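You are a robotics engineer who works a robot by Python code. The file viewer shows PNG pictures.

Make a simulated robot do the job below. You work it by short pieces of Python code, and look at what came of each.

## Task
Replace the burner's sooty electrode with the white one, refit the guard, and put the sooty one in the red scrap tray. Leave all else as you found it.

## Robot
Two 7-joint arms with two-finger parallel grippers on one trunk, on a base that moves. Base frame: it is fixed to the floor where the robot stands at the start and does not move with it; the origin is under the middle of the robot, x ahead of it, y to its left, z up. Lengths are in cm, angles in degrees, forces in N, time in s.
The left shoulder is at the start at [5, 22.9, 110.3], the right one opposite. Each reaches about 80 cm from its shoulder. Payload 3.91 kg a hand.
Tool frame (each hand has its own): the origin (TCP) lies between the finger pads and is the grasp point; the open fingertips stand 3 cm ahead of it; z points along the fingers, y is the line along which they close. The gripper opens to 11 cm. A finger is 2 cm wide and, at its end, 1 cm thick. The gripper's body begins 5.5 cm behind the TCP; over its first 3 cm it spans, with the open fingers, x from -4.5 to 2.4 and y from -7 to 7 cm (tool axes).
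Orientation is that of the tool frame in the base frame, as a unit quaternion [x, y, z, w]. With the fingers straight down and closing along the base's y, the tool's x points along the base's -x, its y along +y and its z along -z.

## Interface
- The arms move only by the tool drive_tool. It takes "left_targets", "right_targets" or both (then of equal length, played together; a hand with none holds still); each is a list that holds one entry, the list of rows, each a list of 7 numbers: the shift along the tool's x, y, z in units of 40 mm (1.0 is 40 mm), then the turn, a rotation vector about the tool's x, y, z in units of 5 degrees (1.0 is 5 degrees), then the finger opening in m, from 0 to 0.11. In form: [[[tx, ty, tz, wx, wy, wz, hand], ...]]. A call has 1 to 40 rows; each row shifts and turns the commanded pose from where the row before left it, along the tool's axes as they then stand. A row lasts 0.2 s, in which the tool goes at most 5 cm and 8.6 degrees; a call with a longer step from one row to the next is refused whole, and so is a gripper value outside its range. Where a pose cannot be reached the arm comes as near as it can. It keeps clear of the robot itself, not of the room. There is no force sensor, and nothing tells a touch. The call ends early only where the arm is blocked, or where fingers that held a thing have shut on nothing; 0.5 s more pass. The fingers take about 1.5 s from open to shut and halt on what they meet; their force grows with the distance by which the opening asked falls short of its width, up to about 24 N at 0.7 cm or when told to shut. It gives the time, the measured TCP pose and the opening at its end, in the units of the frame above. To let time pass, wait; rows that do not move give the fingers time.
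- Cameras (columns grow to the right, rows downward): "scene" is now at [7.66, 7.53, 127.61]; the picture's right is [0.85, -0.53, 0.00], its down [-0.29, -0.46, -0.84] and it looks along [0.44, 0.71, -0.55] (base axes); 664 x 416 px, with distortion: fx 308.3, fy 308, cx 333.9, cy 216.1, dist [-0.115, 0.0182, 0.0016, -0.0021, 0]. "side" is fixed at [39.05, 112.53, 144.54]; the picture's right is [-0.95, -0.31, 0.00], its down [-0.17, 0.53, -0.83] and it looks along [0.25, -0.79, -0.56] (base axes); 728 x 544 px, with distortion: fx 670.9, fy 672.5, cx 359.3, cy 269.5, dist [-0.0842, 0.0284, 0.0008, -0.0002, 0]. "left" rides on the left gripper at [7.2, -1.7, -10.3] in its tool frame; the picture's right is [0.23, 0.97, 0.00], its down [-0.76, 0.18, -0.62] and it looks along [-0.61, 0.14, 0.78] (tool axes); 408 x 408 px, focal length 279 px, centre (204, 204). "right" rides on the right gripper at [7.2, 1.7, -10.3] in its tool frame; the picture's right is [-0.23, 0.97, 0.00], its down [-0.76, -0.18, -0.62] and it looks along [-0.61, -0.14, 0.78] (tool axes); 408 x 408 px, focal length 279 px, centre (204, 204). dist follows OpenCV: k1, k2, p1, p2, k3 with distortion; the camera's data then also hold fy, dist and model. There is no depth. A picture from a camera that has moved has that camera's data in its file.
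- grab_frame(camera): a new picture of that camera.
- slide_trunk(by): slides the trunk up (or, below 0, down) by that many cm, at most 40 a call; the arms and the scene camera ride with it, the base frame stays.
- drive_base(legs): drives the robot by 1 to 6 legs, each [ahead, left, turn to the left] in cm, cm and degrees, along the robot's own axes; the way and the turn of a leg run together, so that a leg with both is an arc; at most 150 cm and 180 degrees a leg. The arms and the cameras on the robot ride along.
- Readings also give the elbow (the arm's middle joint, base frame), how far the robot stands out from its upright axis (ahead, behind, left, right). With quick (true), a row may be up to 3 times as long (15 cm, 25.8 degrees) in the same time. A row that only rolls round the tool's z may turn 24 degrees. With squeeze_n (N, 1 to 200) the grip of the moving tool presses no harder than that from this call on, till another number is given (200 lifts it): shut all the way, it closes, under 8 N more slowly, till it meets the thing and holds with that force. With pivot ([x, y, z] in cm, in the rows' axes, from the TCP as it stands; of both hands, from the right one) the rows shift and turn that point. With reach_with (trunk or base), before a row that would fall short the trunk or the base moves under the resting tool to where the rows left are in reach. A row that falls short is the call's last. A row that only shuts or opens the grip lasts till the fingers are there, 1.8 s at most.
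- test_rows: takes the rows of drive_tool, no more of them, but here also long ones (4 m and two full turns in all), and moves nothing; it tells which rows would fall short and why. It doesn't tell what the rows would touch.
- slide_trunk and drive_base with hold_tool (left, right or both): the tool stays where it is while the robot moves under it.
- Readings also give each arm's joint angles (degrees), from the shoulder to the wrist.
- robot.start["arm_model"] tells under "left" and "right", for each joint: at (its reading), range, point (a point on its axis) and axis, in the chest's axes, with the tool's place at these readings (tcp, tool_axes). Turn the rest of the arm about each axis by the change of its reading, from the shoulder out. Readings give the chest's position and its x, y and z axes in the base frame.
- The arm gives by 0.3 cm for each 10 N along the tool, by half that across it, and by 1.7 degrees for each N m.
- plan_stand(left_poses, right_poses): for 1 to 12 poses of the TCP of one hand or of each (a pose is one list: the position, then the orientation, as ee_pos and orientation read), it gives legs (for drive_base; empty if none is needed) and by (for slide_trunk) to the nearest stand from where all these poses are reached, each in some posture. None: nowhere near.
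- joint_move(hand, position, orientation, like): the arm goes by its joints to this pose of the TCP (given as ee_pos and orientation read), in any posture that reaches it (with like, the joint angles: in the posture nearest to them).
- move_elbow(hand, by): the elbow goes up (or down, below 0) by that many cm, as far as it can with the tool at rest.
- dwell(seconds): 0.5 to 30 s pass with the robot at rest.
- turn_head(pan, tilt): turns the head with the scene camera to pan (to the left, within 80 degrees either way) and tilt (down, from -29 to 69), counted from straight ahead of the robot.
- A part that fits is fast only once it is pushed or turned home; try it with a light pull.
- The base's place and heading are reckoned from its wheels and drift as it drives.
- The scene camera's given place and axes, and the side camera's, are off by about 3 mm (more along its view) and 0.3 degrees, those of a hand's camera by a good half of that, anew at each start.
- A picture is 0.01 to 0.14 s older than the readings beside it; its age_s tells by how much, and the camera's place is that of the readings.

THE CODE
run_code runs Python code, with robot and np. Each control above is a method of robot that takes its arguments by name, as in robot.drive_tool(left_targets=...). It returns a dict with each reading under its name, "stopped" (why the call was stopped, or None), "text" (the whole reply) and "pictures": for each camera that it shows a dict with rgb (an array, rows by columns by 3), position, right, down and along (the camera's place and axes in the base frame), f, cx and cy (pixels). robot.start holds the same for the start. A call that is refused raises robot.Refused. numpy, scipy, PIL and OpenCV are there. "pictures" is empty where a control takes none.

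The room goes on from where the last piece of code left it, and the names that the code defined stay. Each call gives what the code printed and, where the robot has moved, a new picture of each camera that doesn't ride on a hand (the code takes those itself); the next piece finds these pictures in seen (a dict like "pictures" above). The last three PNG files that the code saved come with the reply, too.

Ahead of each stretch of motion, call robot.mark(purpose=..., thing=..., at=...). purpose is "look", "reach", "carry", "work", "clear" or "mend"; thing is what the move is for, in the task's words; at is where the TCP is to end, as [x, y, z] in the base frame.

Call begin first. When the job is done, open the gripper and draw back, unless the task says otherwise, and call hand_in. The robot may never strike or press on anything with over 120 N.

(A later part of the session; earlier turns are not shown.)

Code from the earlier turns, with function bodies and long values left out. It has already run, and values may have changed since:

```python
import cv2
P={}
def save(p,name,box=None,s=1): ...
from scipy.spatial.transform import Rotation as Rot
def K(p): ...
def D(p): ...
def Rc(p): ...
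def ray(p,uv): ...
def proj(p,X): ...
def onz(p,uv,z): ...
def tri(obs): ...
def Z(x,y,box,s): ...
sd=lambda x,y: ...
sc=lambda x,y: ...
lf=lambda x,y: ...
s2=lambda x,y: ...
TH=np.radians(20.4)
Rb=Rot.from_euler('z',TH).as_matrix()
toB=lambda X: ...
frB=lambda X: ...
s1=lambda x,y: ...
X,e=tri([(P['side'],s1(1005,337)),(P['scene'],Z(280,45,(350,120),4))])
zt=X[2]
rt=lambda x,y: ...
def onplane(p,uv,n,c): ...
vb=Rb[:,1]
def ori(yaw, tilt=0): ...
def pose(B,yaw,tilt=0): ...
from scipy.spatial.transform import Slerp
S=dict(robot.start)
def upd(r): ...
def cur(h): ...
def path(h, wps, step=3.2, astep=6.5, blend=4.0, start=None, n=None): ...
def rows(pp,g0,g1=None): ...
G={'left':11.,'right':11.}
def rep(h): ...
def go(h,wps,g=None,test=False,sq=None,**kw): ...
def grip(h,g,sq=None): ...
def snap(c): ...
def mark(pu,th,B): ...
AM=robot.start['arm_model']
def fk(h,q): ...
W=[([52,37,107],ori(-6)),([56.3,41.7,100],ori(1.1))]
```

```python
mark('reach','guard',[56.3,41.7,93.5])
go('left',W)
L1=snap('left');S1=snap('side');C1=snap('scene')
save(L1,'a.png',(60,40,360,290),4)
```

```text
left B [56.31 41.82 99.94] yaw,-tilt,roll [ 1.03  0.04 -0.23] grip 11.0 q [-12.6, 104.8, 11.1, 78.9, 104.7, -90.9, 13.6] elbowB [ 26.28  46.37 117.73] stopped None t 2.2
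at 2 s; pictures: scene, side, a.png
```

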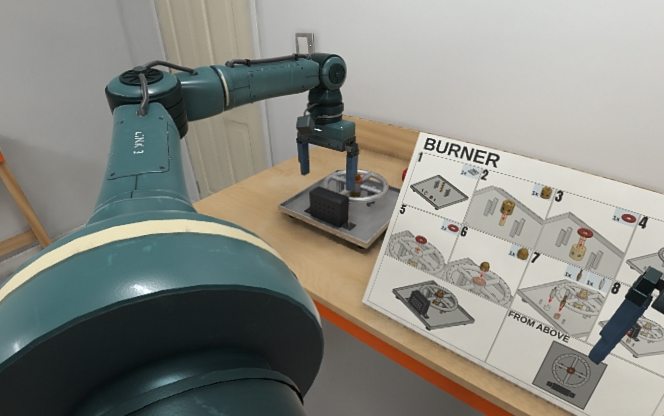

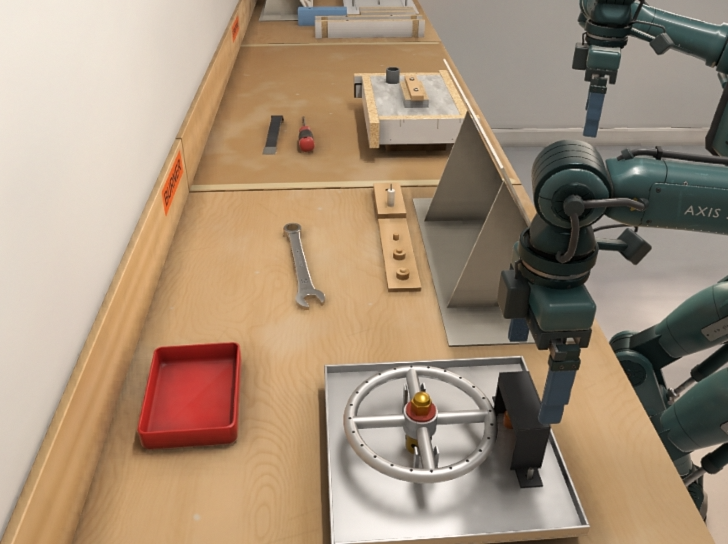

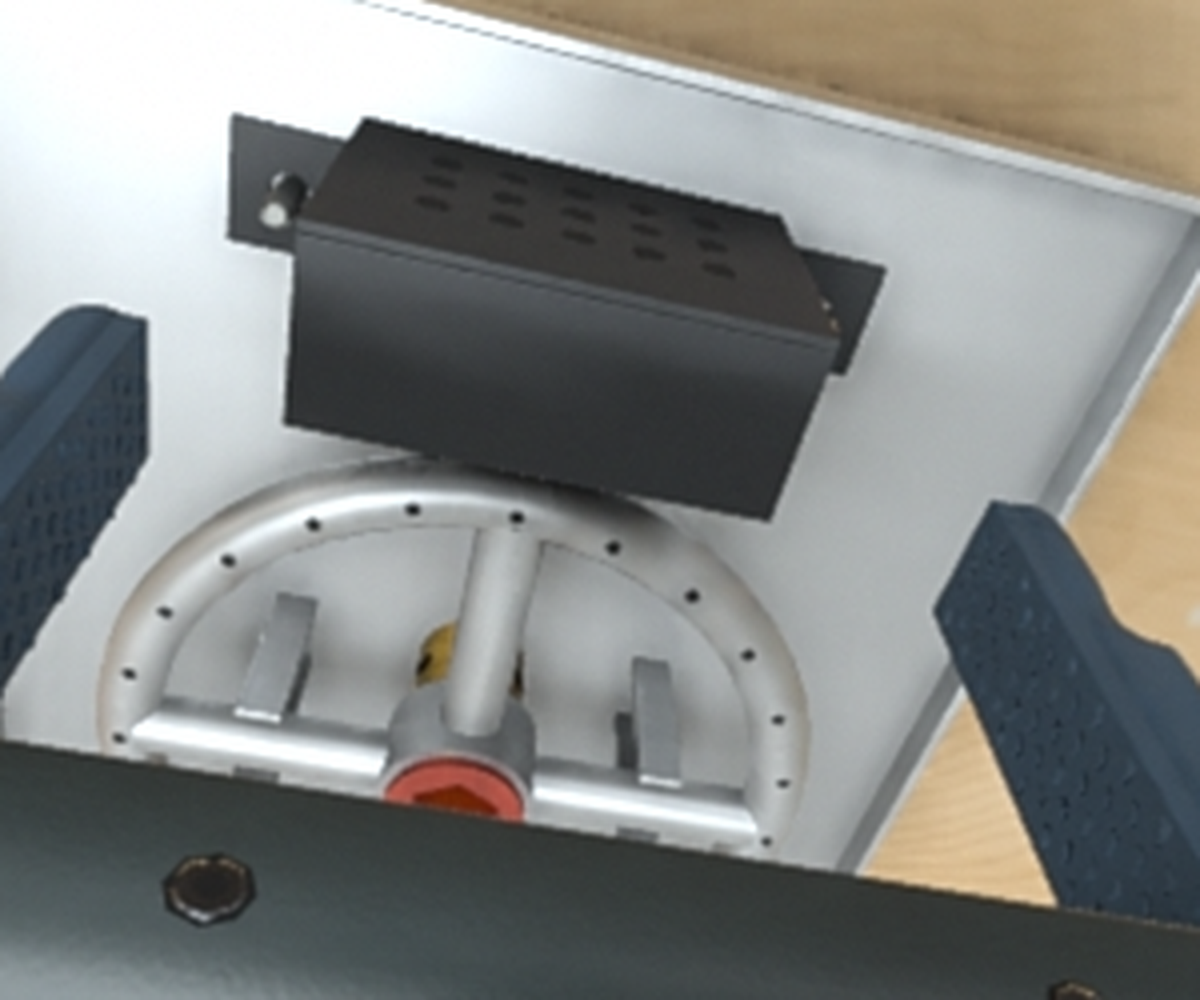

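```python
def ZH(x,y,box,s): return np.array([box[0]+x/s,box[1]+y/s])
l1=lambda x,y:(L1,ZH(x,y,(60,40),4))
lf=lambda x,y:(P['left'],ZH(x,y,(0,0),2))
p,r=cur('left')
for t,uv in [((1,-5.5,3),(147,320)),((-1,-5.5,3),(150,460)),((1,5.5,3),(995,503)),((-1,5.5,3),(934,610))]:
    print(t,proj(L1,p+r.apply(t))[0],l1(*uv)[1], r.inv().apply(onz(*l1(*uv),(p+r.apply(t))[2])-p))
for n,o in dict(RF=[l1(298,221),lf(637,262),sd(873,165)],RB=[l1(285,423),lf(636,330),sd(758,172)],LF=[l1(840,336),lf(811,246),sd(961,388)],LB=[l1(771,521),lf(794,308),sd(832,393)],
   flLF=[l1(886,268),lf(793,209),sd(931,626)],flLB=[l1(843,375),sd(842,631)],flRF=[l1(233,113),lf(564,240)],flRB=[l1(228,238),lf(563,277),sd(729,266)],bRF=[l1(364,117),lf(604,228)],bLF=[l1(780,215),lf(752,208),sd(924,551)]).items():
    X,e=tri(o);print(n,toB(X),e,toB(tri(o[:2])[0]),toB(onz(*o[0],93.9 if len(n)==2 else 87.7)))
```

```text
(1, -5.5, 3) [ 97.24 121.88] [ 96.75 120.  ] [ 1.09 -5.52  3.  ]
(-1, -5.5, 3) [ 97.41 157.03] [ 97.5 155. ] [-0.87 -5.5   3.  ]
(1, 5.5, 3) [303.7  165.94] [308.75 165.75] [1.08 5.76 3.  ]
(-1, 5.5, 3) [288.65 194.48] [293.5 192.5] [-0.8   5.72  3.  ]
RF [54.64 37.35 93.52] [array([-0.1, -4.7]), array([0.7, 1.8]), array([-0.7,  0.1])] [54.83 37.38 93.16] [54.77 37.44 93.9 ]
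RB [58.06 37.61 93.85] [array([1.1, 0.6]), array([ 0.4, -1.6]), array([-1.2, -1.2])] [58.06 37.53 93.99] [58.   37.54 93.9 ]
LF [54.51 45.69 93.62] [array([ 0.4, -0.6]), array([ 0.9, -0.9]), array([-1.3, -0.5])] [54.61 45.7  93.54] [54.46 45.59 93.9 ]
LB [57.88 45.79 93.75] [array([ 0.2, -0. ]), array([ 0.7, -0.9]), array([-1.1, -0.6])] [57.96 45.79 93.7 ] [57.8  45.72 93.9 ]
flLF [55.04 48.18 87.47] [array([ 1. , -0.3]), array([ 0.8, -1.5]), array([-2.1, -1. ])] [55.05 48.   87.73] [55.01 48.03 87.7 ]
flLB [57.33 48.24 87.46] [array([ 1.4, -1.2]), array([-1.3, -0.7])] [57.33 48.24 87.46] [57.37 48.08 87.7 ]
flRF [55.44 35.01 87.41] [array([-0.2,  0.3]), array([ 0.1, -0.2])] [55.44 35.01 87.41] [55.32 35.08 87.7 ]
flRB [57.65 35.09 87.67] [array([-0.2, -0.6]), array([ 0.9, -1. ]), array([-1.3, -0.7])] [57.82 35.05 87.46] [57.67 35.12 87.7 ]
bRF [54.97 37.38 87.32] [array([-0.5,  0.9]), array([ 0.2, -0.7])] [54.97 37.38 87.32] [54.79 37.45 87.7 ]
bLF [54.61 45.74 87.5 ] [array([1.3, 0.3]), array([ 0.6, -1.9]), array([-2.2, -1.2])] [54.55 45.48 88.  ] [54.56 45.59 87.7 ]
at 2 s; pictures: none, as the robot has not moved
```

```python
go('left',[([56.35,41.5,93.4],ori(1.4))],step=2.2)
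grip('left',0,sq=16)
L2=snap('left');S2=snap('side')
save(L2,'a.png',(30,20,380,290),3.4)
save(S2,'b.png',(460,340,610,510),6)
```

```text
left B [56.29 41.35 93.42] yaw,-tilt,roll [ 1.61  0.04 -0.22] grip 11.0 q [-18.9, 101.6, 9.8, 81.6, 102.5, -82.5, 15.6] elbowB [ 26.91  46.95 115.83] stopped None t 3.7
left B [56.27 41.39 93.47] yaw,-tilt,roll [ 1.5  -0.38  0.16] grip 8.38 q [-18.0, 101.3, 9.5, 82.0, 101.8, -82.6, 16.0] elbowB [ 26.75  46.67 115.8 ] stopped None t 5.0
at 5 s; pictures: scene, side, a.png, b.png
```

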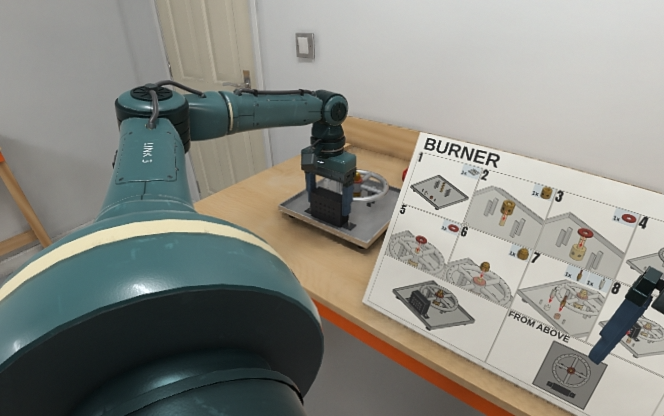

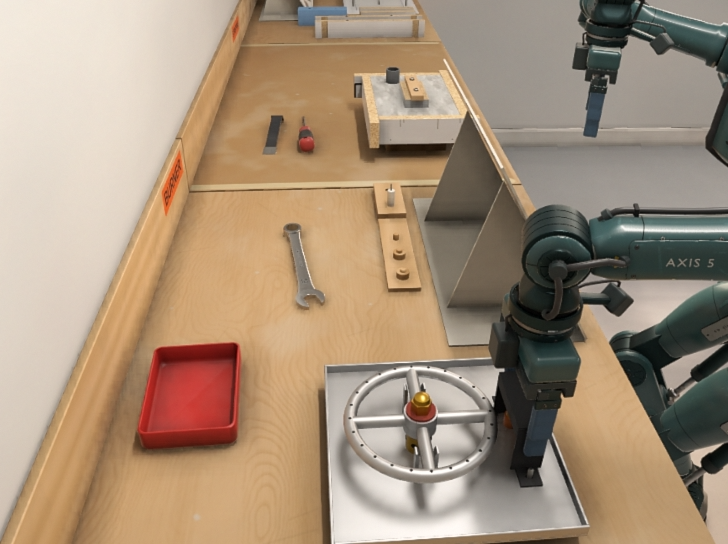

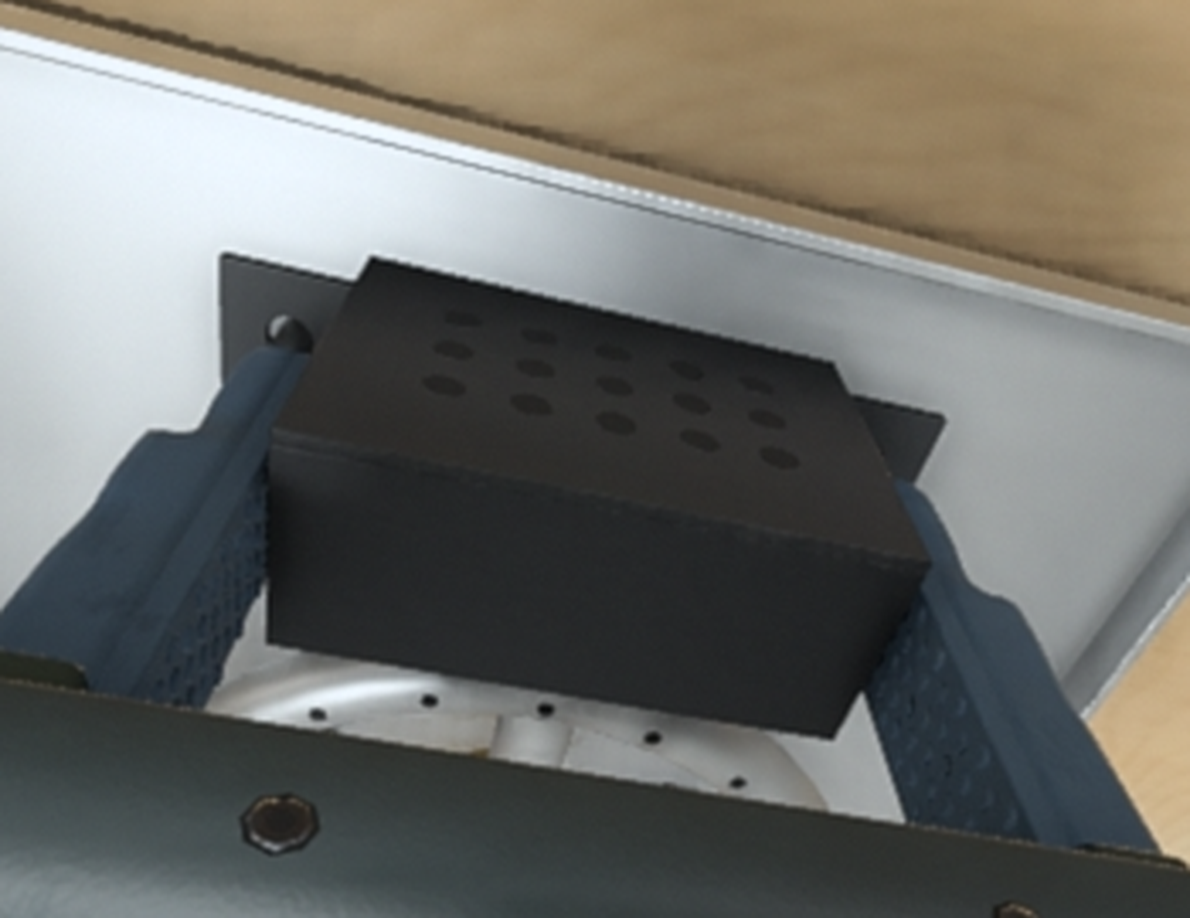

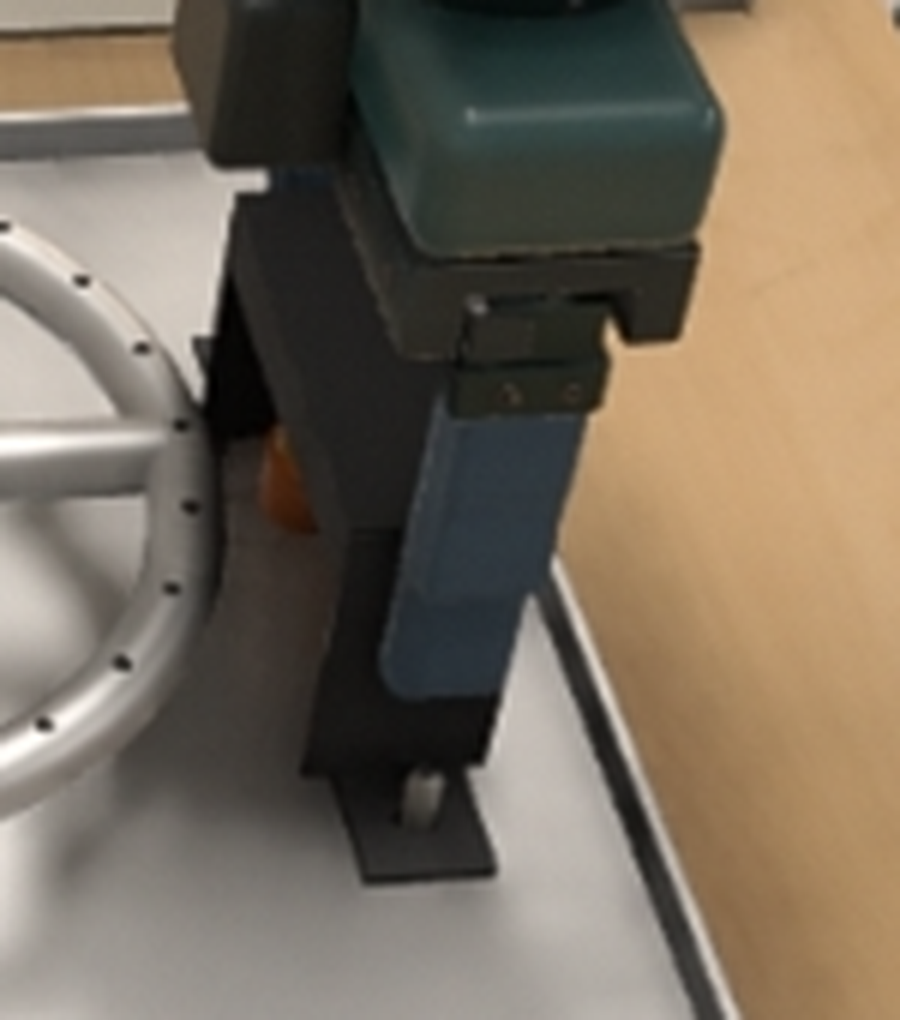

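```python
CMD={'left':(frB([56.3,41.38,93.45]),ori(1.5)),'right':cur('right')}
def go(h,wps,g=None,test=False,sq=None,**kw):
    pp=path(h,wps,start=CMD[h],**kw); rw=rows(pp,G[h],g)
    if test: print(len(rw),robot.test_rows(**{h+'_targets':[rw]})['text']); return
    ex={} if sq is None else dict(squeeze_n=sq)
    r=upd(robot.drive_tool(**{h+'_targets':[rw]},**ex))
    if g is not None: G[h]=g
    CMD[h]=pp[-1] if not r['stopped'] else cur(h)
    if r['stopped']: print(r['text'])
    rep(h); return r
mark('carry','guard',[45.8,44,91.0])
r=go('left',[([56.3,41.38,101.2],ori(1.5))],step=1.3)
print(r['text'])
L3=snap('left');S3=snap('side');C3=snap('scene')
save(L3,'a.png',(30,20,380,290),3.4)
save(S3,'b.png',(460,340,610,510),6)
save(C3,'c.png',(260,150,420,270),7)
```

```text
left B [ 56.16  41.38 101.17] yaw,-tilt,roll [ 1.5  -0.38  0.16] grip 8.38 q [-11.8, 105.6, 11.6, 79.3, 104.9, -92.0, 14.7] elbowB [ 26.45  46.11 118.45] stopped None t 6.9
t: 6.9
left_ee_pos: [38.21, 58.36, 101.17]
left_orientation: [-0.19, 0.982, 0.002, 0.003]
left_grip_width: 8.38
left_joint angles: [-11.8, 105.6, 11.6, 79.3, 104.9, -92.0, 14.7]
left_elbow: [8.72, 52.44, 118.45]
right_ee_pos: [35.23, 0.89, 106.12]
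right_orientation: [0.0, 1.0, 0.0, 0.0]
right_grip_width: 10.99
right_joint angles: [97.9, 12.0, -70.5, 102.7, -77.2, 108.6, -85.8]
right_elbow: [35.17, -27.55, 115.35]
left joints allow a turn about the tool's z of: [180.0, -160.0]
trunk travel left (down, up): [-32.3, 18.0]
robot x, y, heading: [-0.09, 0.11, -0.0]
stands out: [43.0, 29.5, 64.5, 33.2]
chest position: [0.11, 0.01, 110.39]
chest axes: [[1.0, 0.0, -0.0001], [0.0, 1.0, -0.0001], [0.0001, 0.0001, 1.0]]
head pan, tilt: [57.9, 33.3]
at 7 s; pictures: scene, side, a.png, b.png, c.png
```

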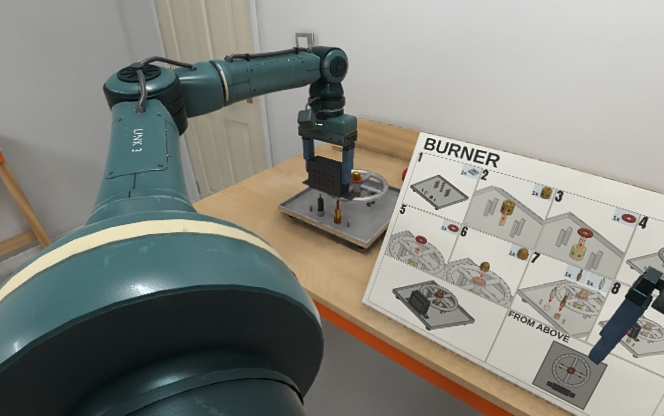

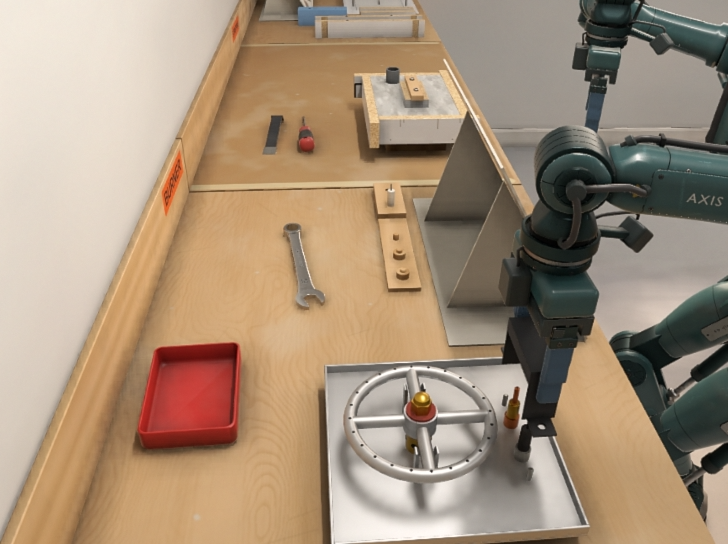

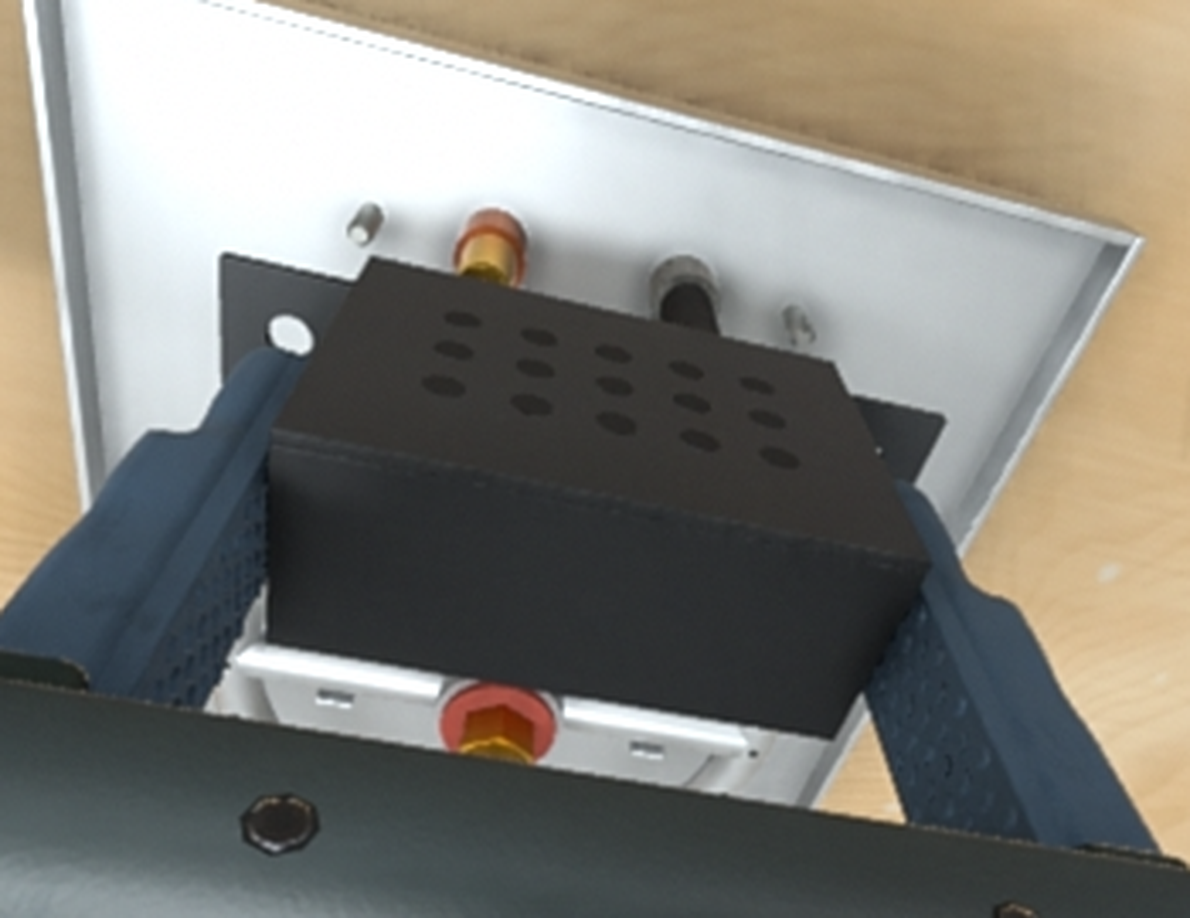

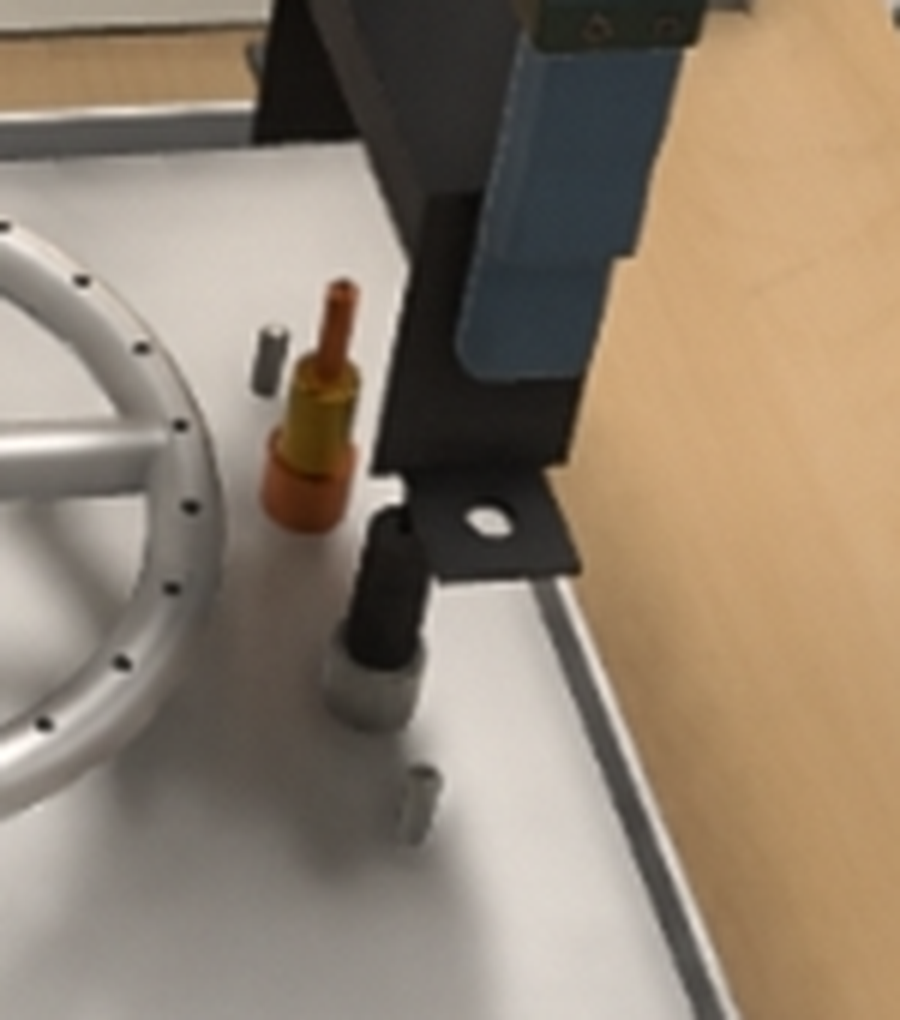

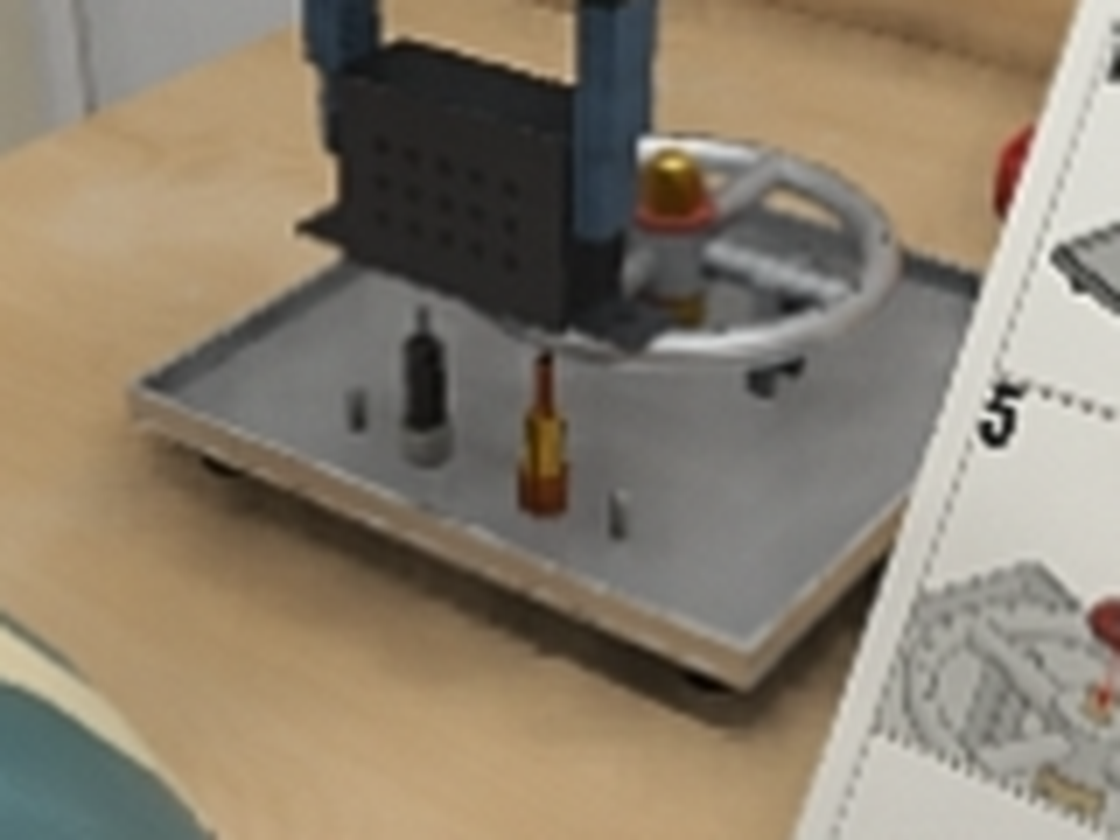

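```python
def go(h,wps,g=None,test=False,sq=None,**kw):
    pp=path(h,wps,**kw); rw=rows(pp,G[h],g)
    if test: print(len(rw),robot.test_rows(**{h+'_targets':[rw]})['text']); return
    ex={} if sq is None else dict(squeeze_n=sq)
    r=upd(robot.drive_tool(**{h+'_targets':[rw]},**ex))
    if g is not None: G[h]=g
    if r['stopped']: print(r['text'])
    rep(h); return r
go('left',[([45.8,43.5,101.2],ori(1.5,0.3)),([45.8,43.5,91.15],ori(1.5,0.3))],step=2.2,blend=4)
L4=snap('left');S4=snap('side');C4=snap('scene')
save(L4,'a.png',(30,20,380,290),3.4)
save(S4,'b.png',(480,360,690,530),6)
save(C4,'c.png',(250,165,410,285),7)
```

```text
left B [45.81 43.47 91.19] yaw,-tilt,roll [1.5 0.  0. ] grip 8.38 q [37.9, 112.8, -55.4, 104.0, 104.5, -71.5, 16.6] elbowB [ 17.75  49.26 119.5 ] stopped None t 9.8
at 10 s; pictures: scene, side, a.png, b.png, c.png
```

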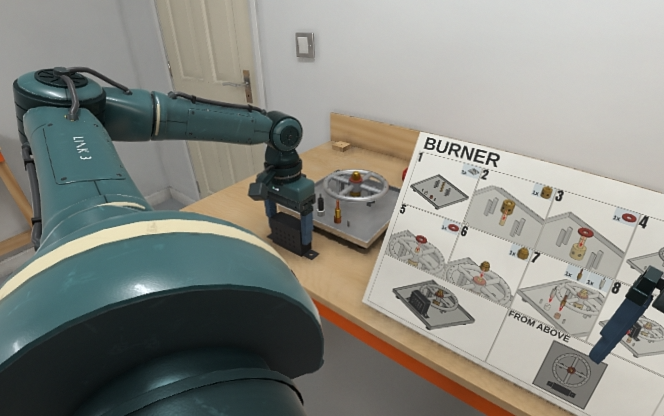

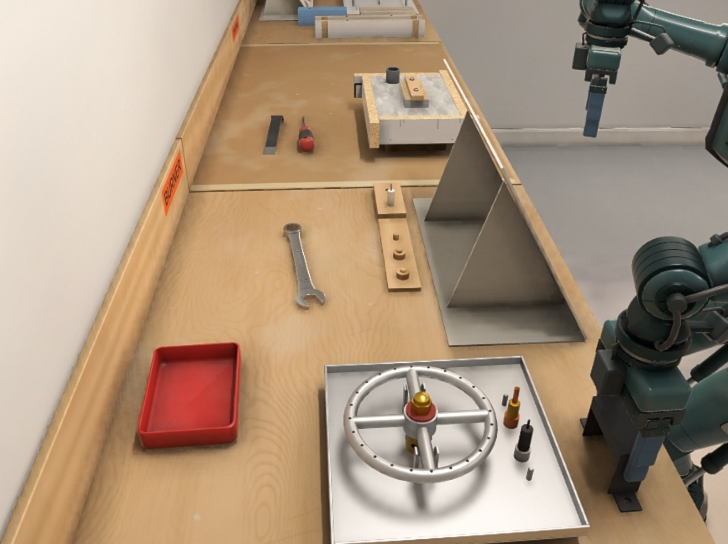

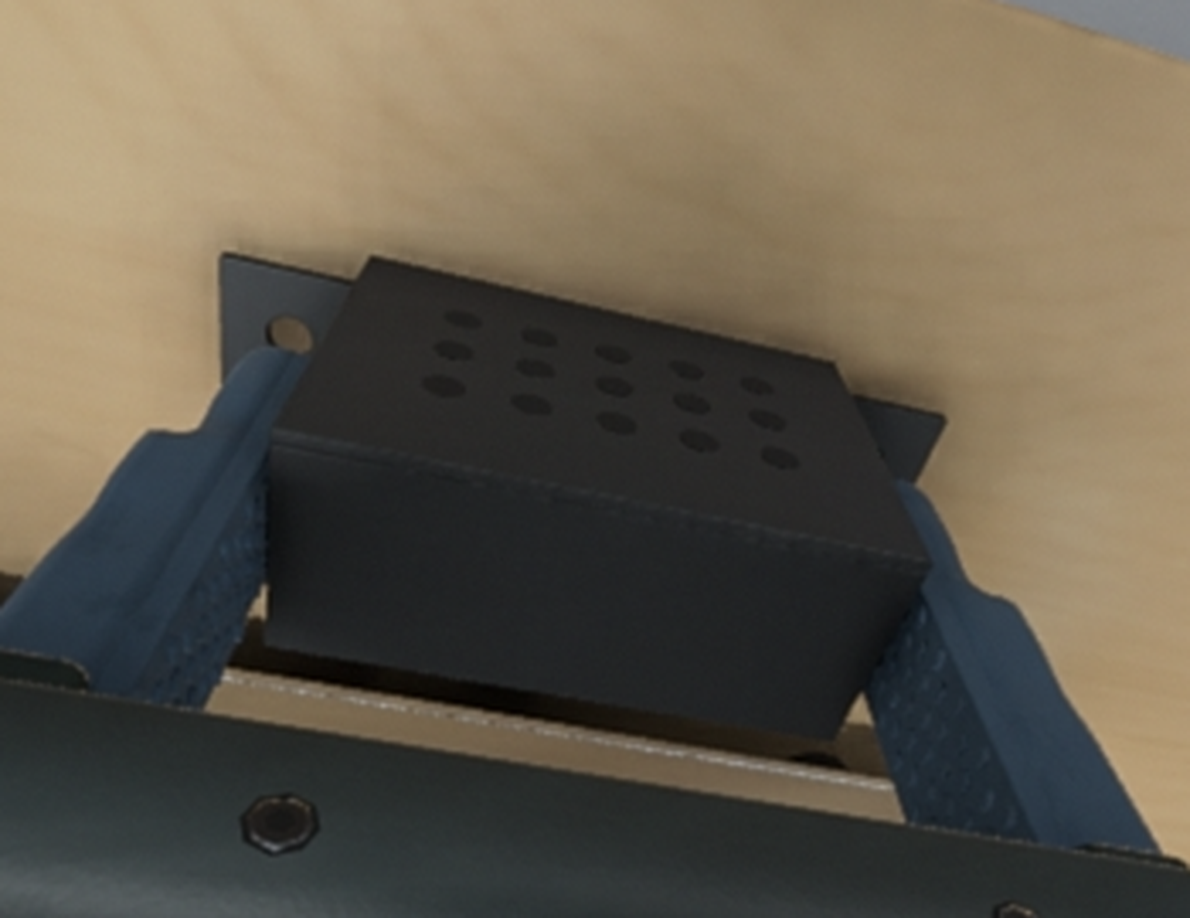

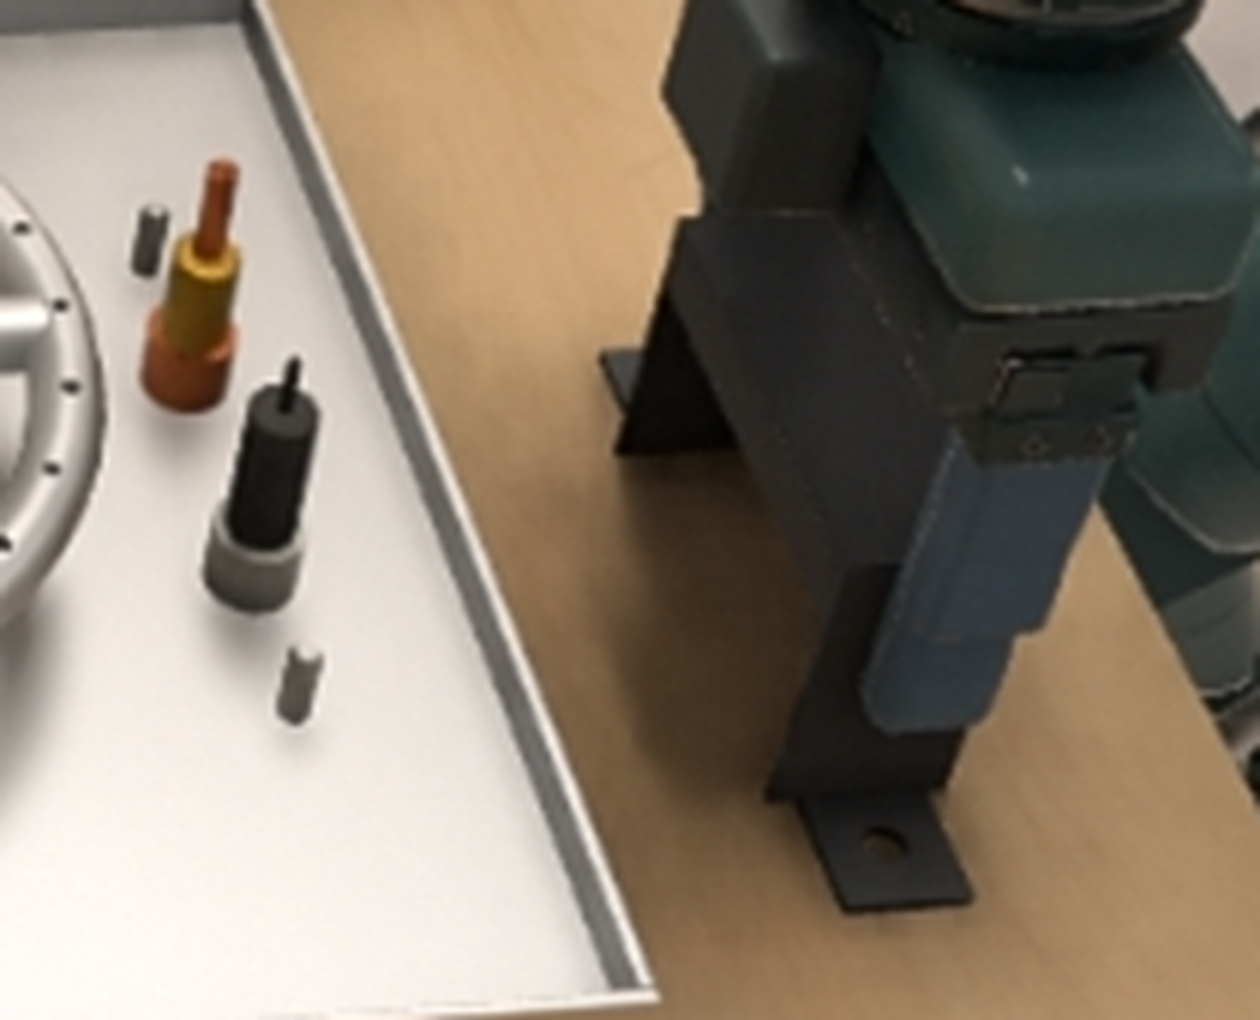

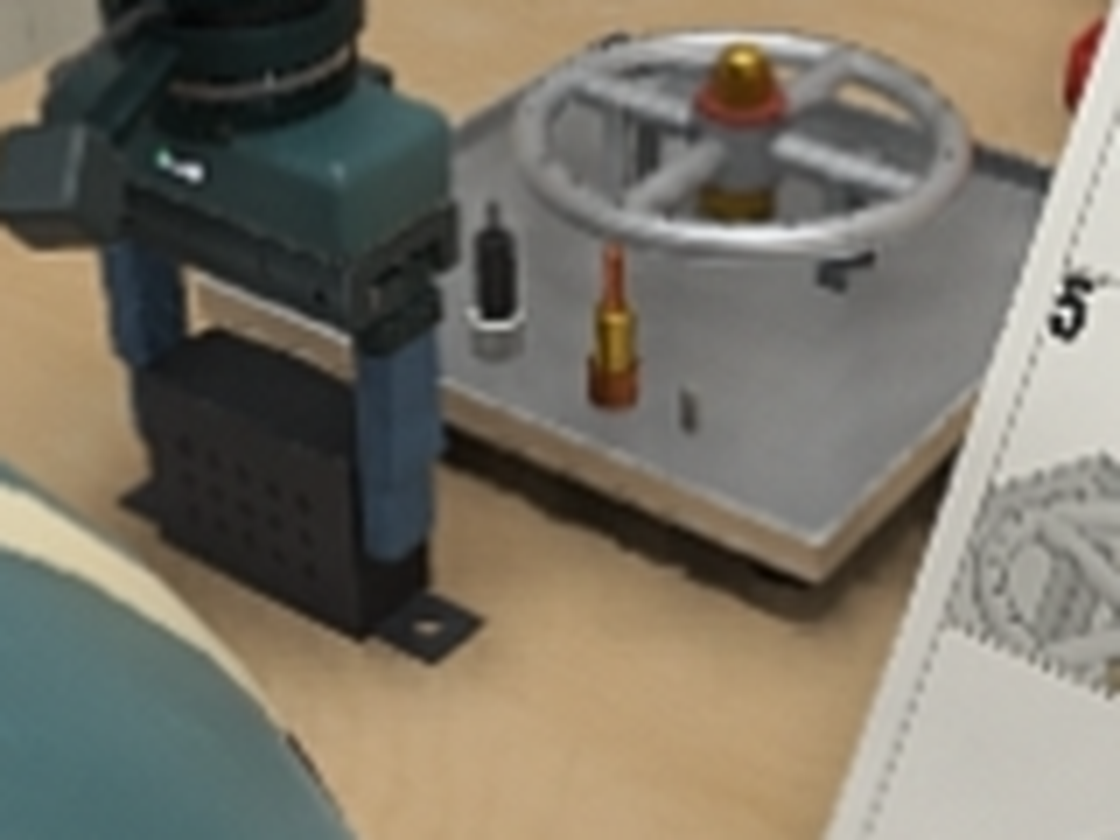

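```python
def ortho(p,u0,u1,v0,v1,z,res=0.05):
    U,V=np.meshgrid(np.arange(u1,u0,-res),np.arange(v1,v0,-res),indexing='ij')
    X=np.c_[U.ravel(),V.ravel(),np.full(U.size,z)]@Rb.T
    uv=proj(p,X).reshape(*U.shape,2).astype(np.float32)
    if 'dist' not in p: uv-=0.5
    return cv2.remap(p['rgb'],uv[...,0],uv[...,1],cv2.INTER_CUBIC)
def hp(a):
    a=a.astype(np.float32).mean(2);a=cv2.GaussianBlur(a,(0,0),2)-cv2.GaussianBlur(a,(0,0),8);return (a-a.mean())/a.std()
for z in np.arange(84,86.1,0.2):
    print(round(z,1),[round(float((hp(ortho(A,39.8,43.5,35,48,z))*hp(ortho(L4,39.8,43.5,35,48,z))).mean()),2) for A in (L1,L2,L3)])
print(toB(onz(L4,ZH(1100,32,(30,20),3.4),85)),[toB(onz(S4,s1(1410,1080),z)) for z in (84.5,85,85.5)])
s4=lambda x,y:(S4,Z(x,y,(480,360),6));c4=lambda x,y:(C4,Z(x,y,(250,165),7));l3=lambda x,y:(L3,ZH(x,y,(30,20),3.4))
for n,o in dict(tip=[s4(294,360),c4(492,204)],top=[s4(284,408),c4(494,232)],socktop=[s4(260,532),c4(497,316),l3(686,296)],tctip=[s4(223,168),c4(613,250)],pinR=[s4(153,211),c4(688,390),l3(358,234)],pinL=[s4(305,654),l3(806,336)],pinRb=[s4(144,268),c4(688,430),l3(372,214)],pinLb=[s4(294,711),l3(794,315)]).items():
    X,e=tri(o);print(n,toB(X),e)
```

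```text
code13:9: RuntimeWarning: invalid value encountered in divide
  a=a.astype(np.float32).mean(2);a=cv2.GaussianBlur(a,(0,0),2)-cv2.GaussianBlur(a,(0,0),8);return (a-a.mean())/a.std()
84.0 [nan, nan, nan]
84.2 [nan, nan, nan]
84.4 [nan, nan, nan]
84.6 [nan, nan, nan]
84.8 [nan, nan, nan]
85.0 [nan, nan, nan]
85.2 [nan, nan, nan]
85.4 [nan, nan, nan]
85.6 [nan, nan, nan]
85.8 [nan, nan, nan]
86.0 [nan, nan, nan]
[38.45 49.38 85.  ] [array([38.75, 53.77, 84.5 ]), array([39.06, 54.09, 85.  ]), array([39.37, 54.41, 85.5 ])]
tip [56.35 44.34 93.38] [array([-1.3, -1. ]), array([-0.7,  0.3])]
top [56.4  44.38 92.28] [array([-1.6, -1.2]), array([-0.8,  0.3])]
socktop [56.21 44.1  88.97] [array([-0.9, -2.6]), array([-0.5,  1.2]), array([2.2, 2.4])]
tctip [56.45 39.51 93.3 ] [array([-1.3, -1.1]), array([-0.8,  0.3])]
pinR [56.49 36.4  89.24] [array([-0.9, -1.5]), array([-0.2,  0.4]), array([ 1.9, -0.1])]
pinL [56.15 47.07 88.92] [array([-1.2, -0.6]), array([ 1.2, -1.2])]
pinRb [56.49 36.4  87.69] [array([-1.1, -1.5]), array([-0.4,  0.4]), array([ 1.4, -0. ])]
pinLb [56.16 47.07 87.42] [array([-1.6, -0.8]), array([ 1.6, -1.5])]
at 10 s; pictures: none, as the robot has not moved
```

```python
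print(proj(L4,frB([42,43,85])),proj(L3,frB([42,43,85])),proj(L3,frB([47,43,85])),proj(P['left'],frB([42,43,85])))
a=np.hstack([ortho(A,37,56,30,56,85) for A in (P['left'],L3,L4)])
save(a,'a.png')
```

```text
[[211.54  68.79]] [[ 286.33 -144.32]] [[255.93 -38.44]] [[368.28 -35.3 ]]
at 10 s; pictures: a.png
```

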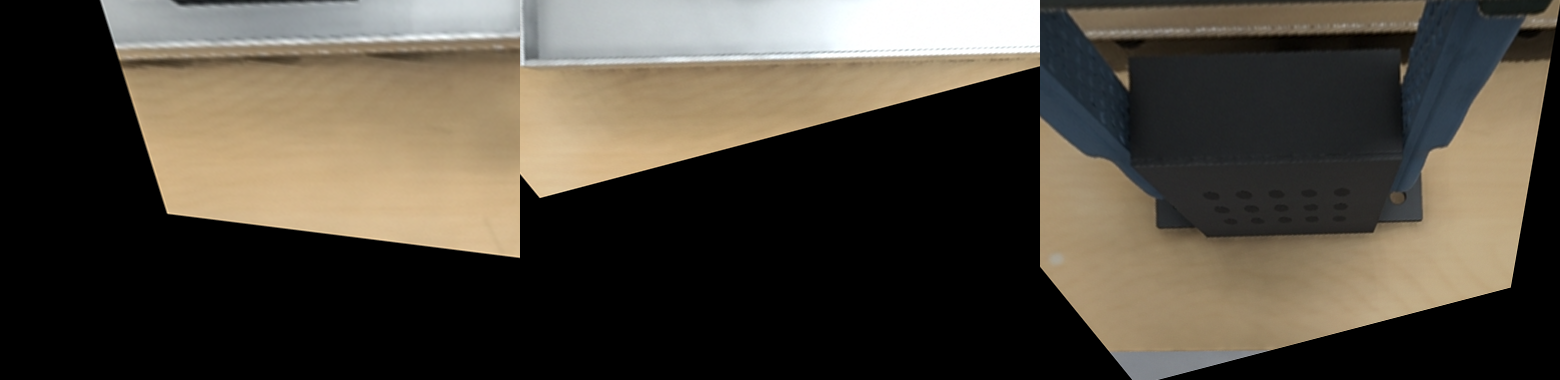

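```python
print(toB(onz(*l3(1108,573),85)))
X=toB(onz(*l3(1108,573),85))
for z in np.arange(84,86.1,0.2):
    print(round(z,1),[round(float((hp(ortho(A,*b,z))*hp(ortho(L3,*b,z))).mean()),2) for A,b in ((L2,(50,52.2,43,54)),(L2,(49,52,50,55)),(C4,(X[0]-2,X[0]+2,X[1]-1.5,X[1]+2)),(P['left'],(49,52,45,52)))])
save(np.hstack([L2['rgb'],L3['rgb'],L4['rgb']]),'a.png',None,1.5)
```

```text
[62.68 61.53 85.  ]
84.0 [0.09, -0.12, -0.12, 0.01]
84.2 [0.07, -0.13, -0.13, 0.01]
84.4 [0.06, -0.13, -0.13, 0.02]
84.6 [0.05, -0.12, -0.1, 0.02]
84.8 [0.03, -0.11, -0.0, 0.02]
85.0 [0.03, -0.09, 0.09, 0.01]
85.2 [0.04, -0.07, 0.15, 0.0]
85.4 [0.04, -0.06, 0.19, -0.01]
85.6 [0.05, -0.05, 0.18, -0.02]
85.8 [0.05, -0.05, 0.15, -0.03]
86.0 [0.05, -0.05, 0.09, -0.03]
at 10 s; pictures: a.png
```

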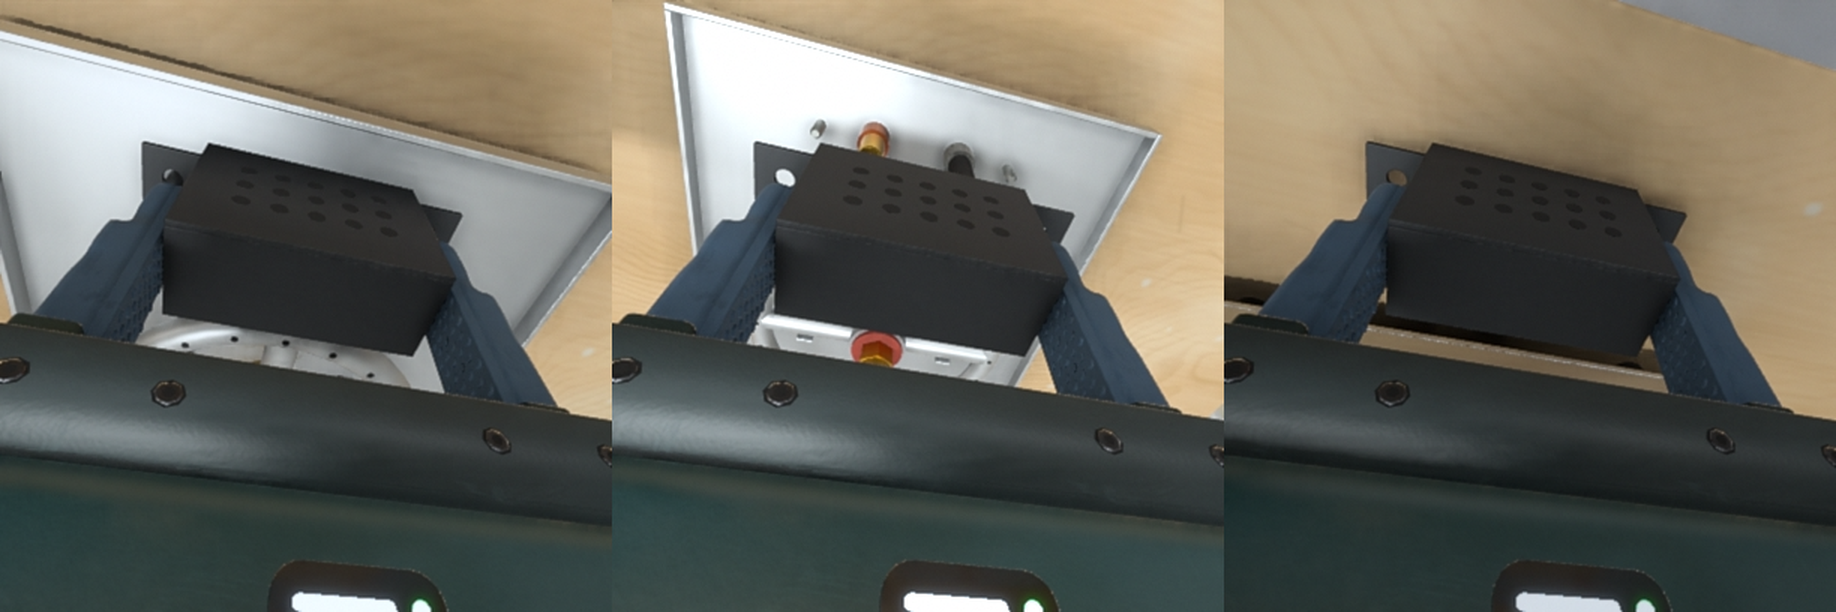

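```python
X,e=tri([l3(1108,573),(L2,np.array([589,352])/1.5)]);print(toB(X),e)
if X[2]>84.7:
    mark('clear','guard',[45.8,43.5,98])
    grip('left',10.2)
    go('left',[([45.8,43.5,97.5],ori(1.5))],step=3)
    L5=snap('left')
    mark('reach','sooty electrode',[56.3,44.1,92.7])
    go('left',[([49,43.7,99.5],ori(1.5)),([56.3,44.1,99.5],ori(1.5)),([56.3,44.1,97.5],ori(1.5))],g=3.6,step=2.8)
    L6=snap('left');S6=snap('side')
    save(L5,'a.png',(30,20,380,290),3.4)
    save(L6,'b.png',(100,50,300,210),6)
```

```text
[62.64 61.49 85.05] [array([ 0.1, -0.1]), array([-0.2,  0.1])]
left B [45.82 43.49 91.19] yaw,-tilt,roll [1.5 0.  0. ] grip 10.19 q [37.9, 112.8, -55.4, 103.9, 104.5, -71.5, 16.6] elbowB [ 17.75  49.26 119.5 ] stopped None t 10.6
left B [45.91 43.54 97.56] yaw,-tilt,roll [1.5 0.  0. ] grip 10.19 q [39.4, 115.6, -47.3, 102.6, 108.2, -81.2, 15.3] elbowB [ 16.54  48.77 120.07] stopped None t 12.1
left B [56.13 44.03 97.52] yaw,-tilt,roll [ 1.39  0.06 -0.34] grip 4.88 q [36.6, 81.2, -15.7, 77.0, 78.1, -108.8, 10.8] elbowB [ 27.64  46.87 107.41] stopped None t 14.0
at 14 s; pictures: scene, side, a.png, b.png
```

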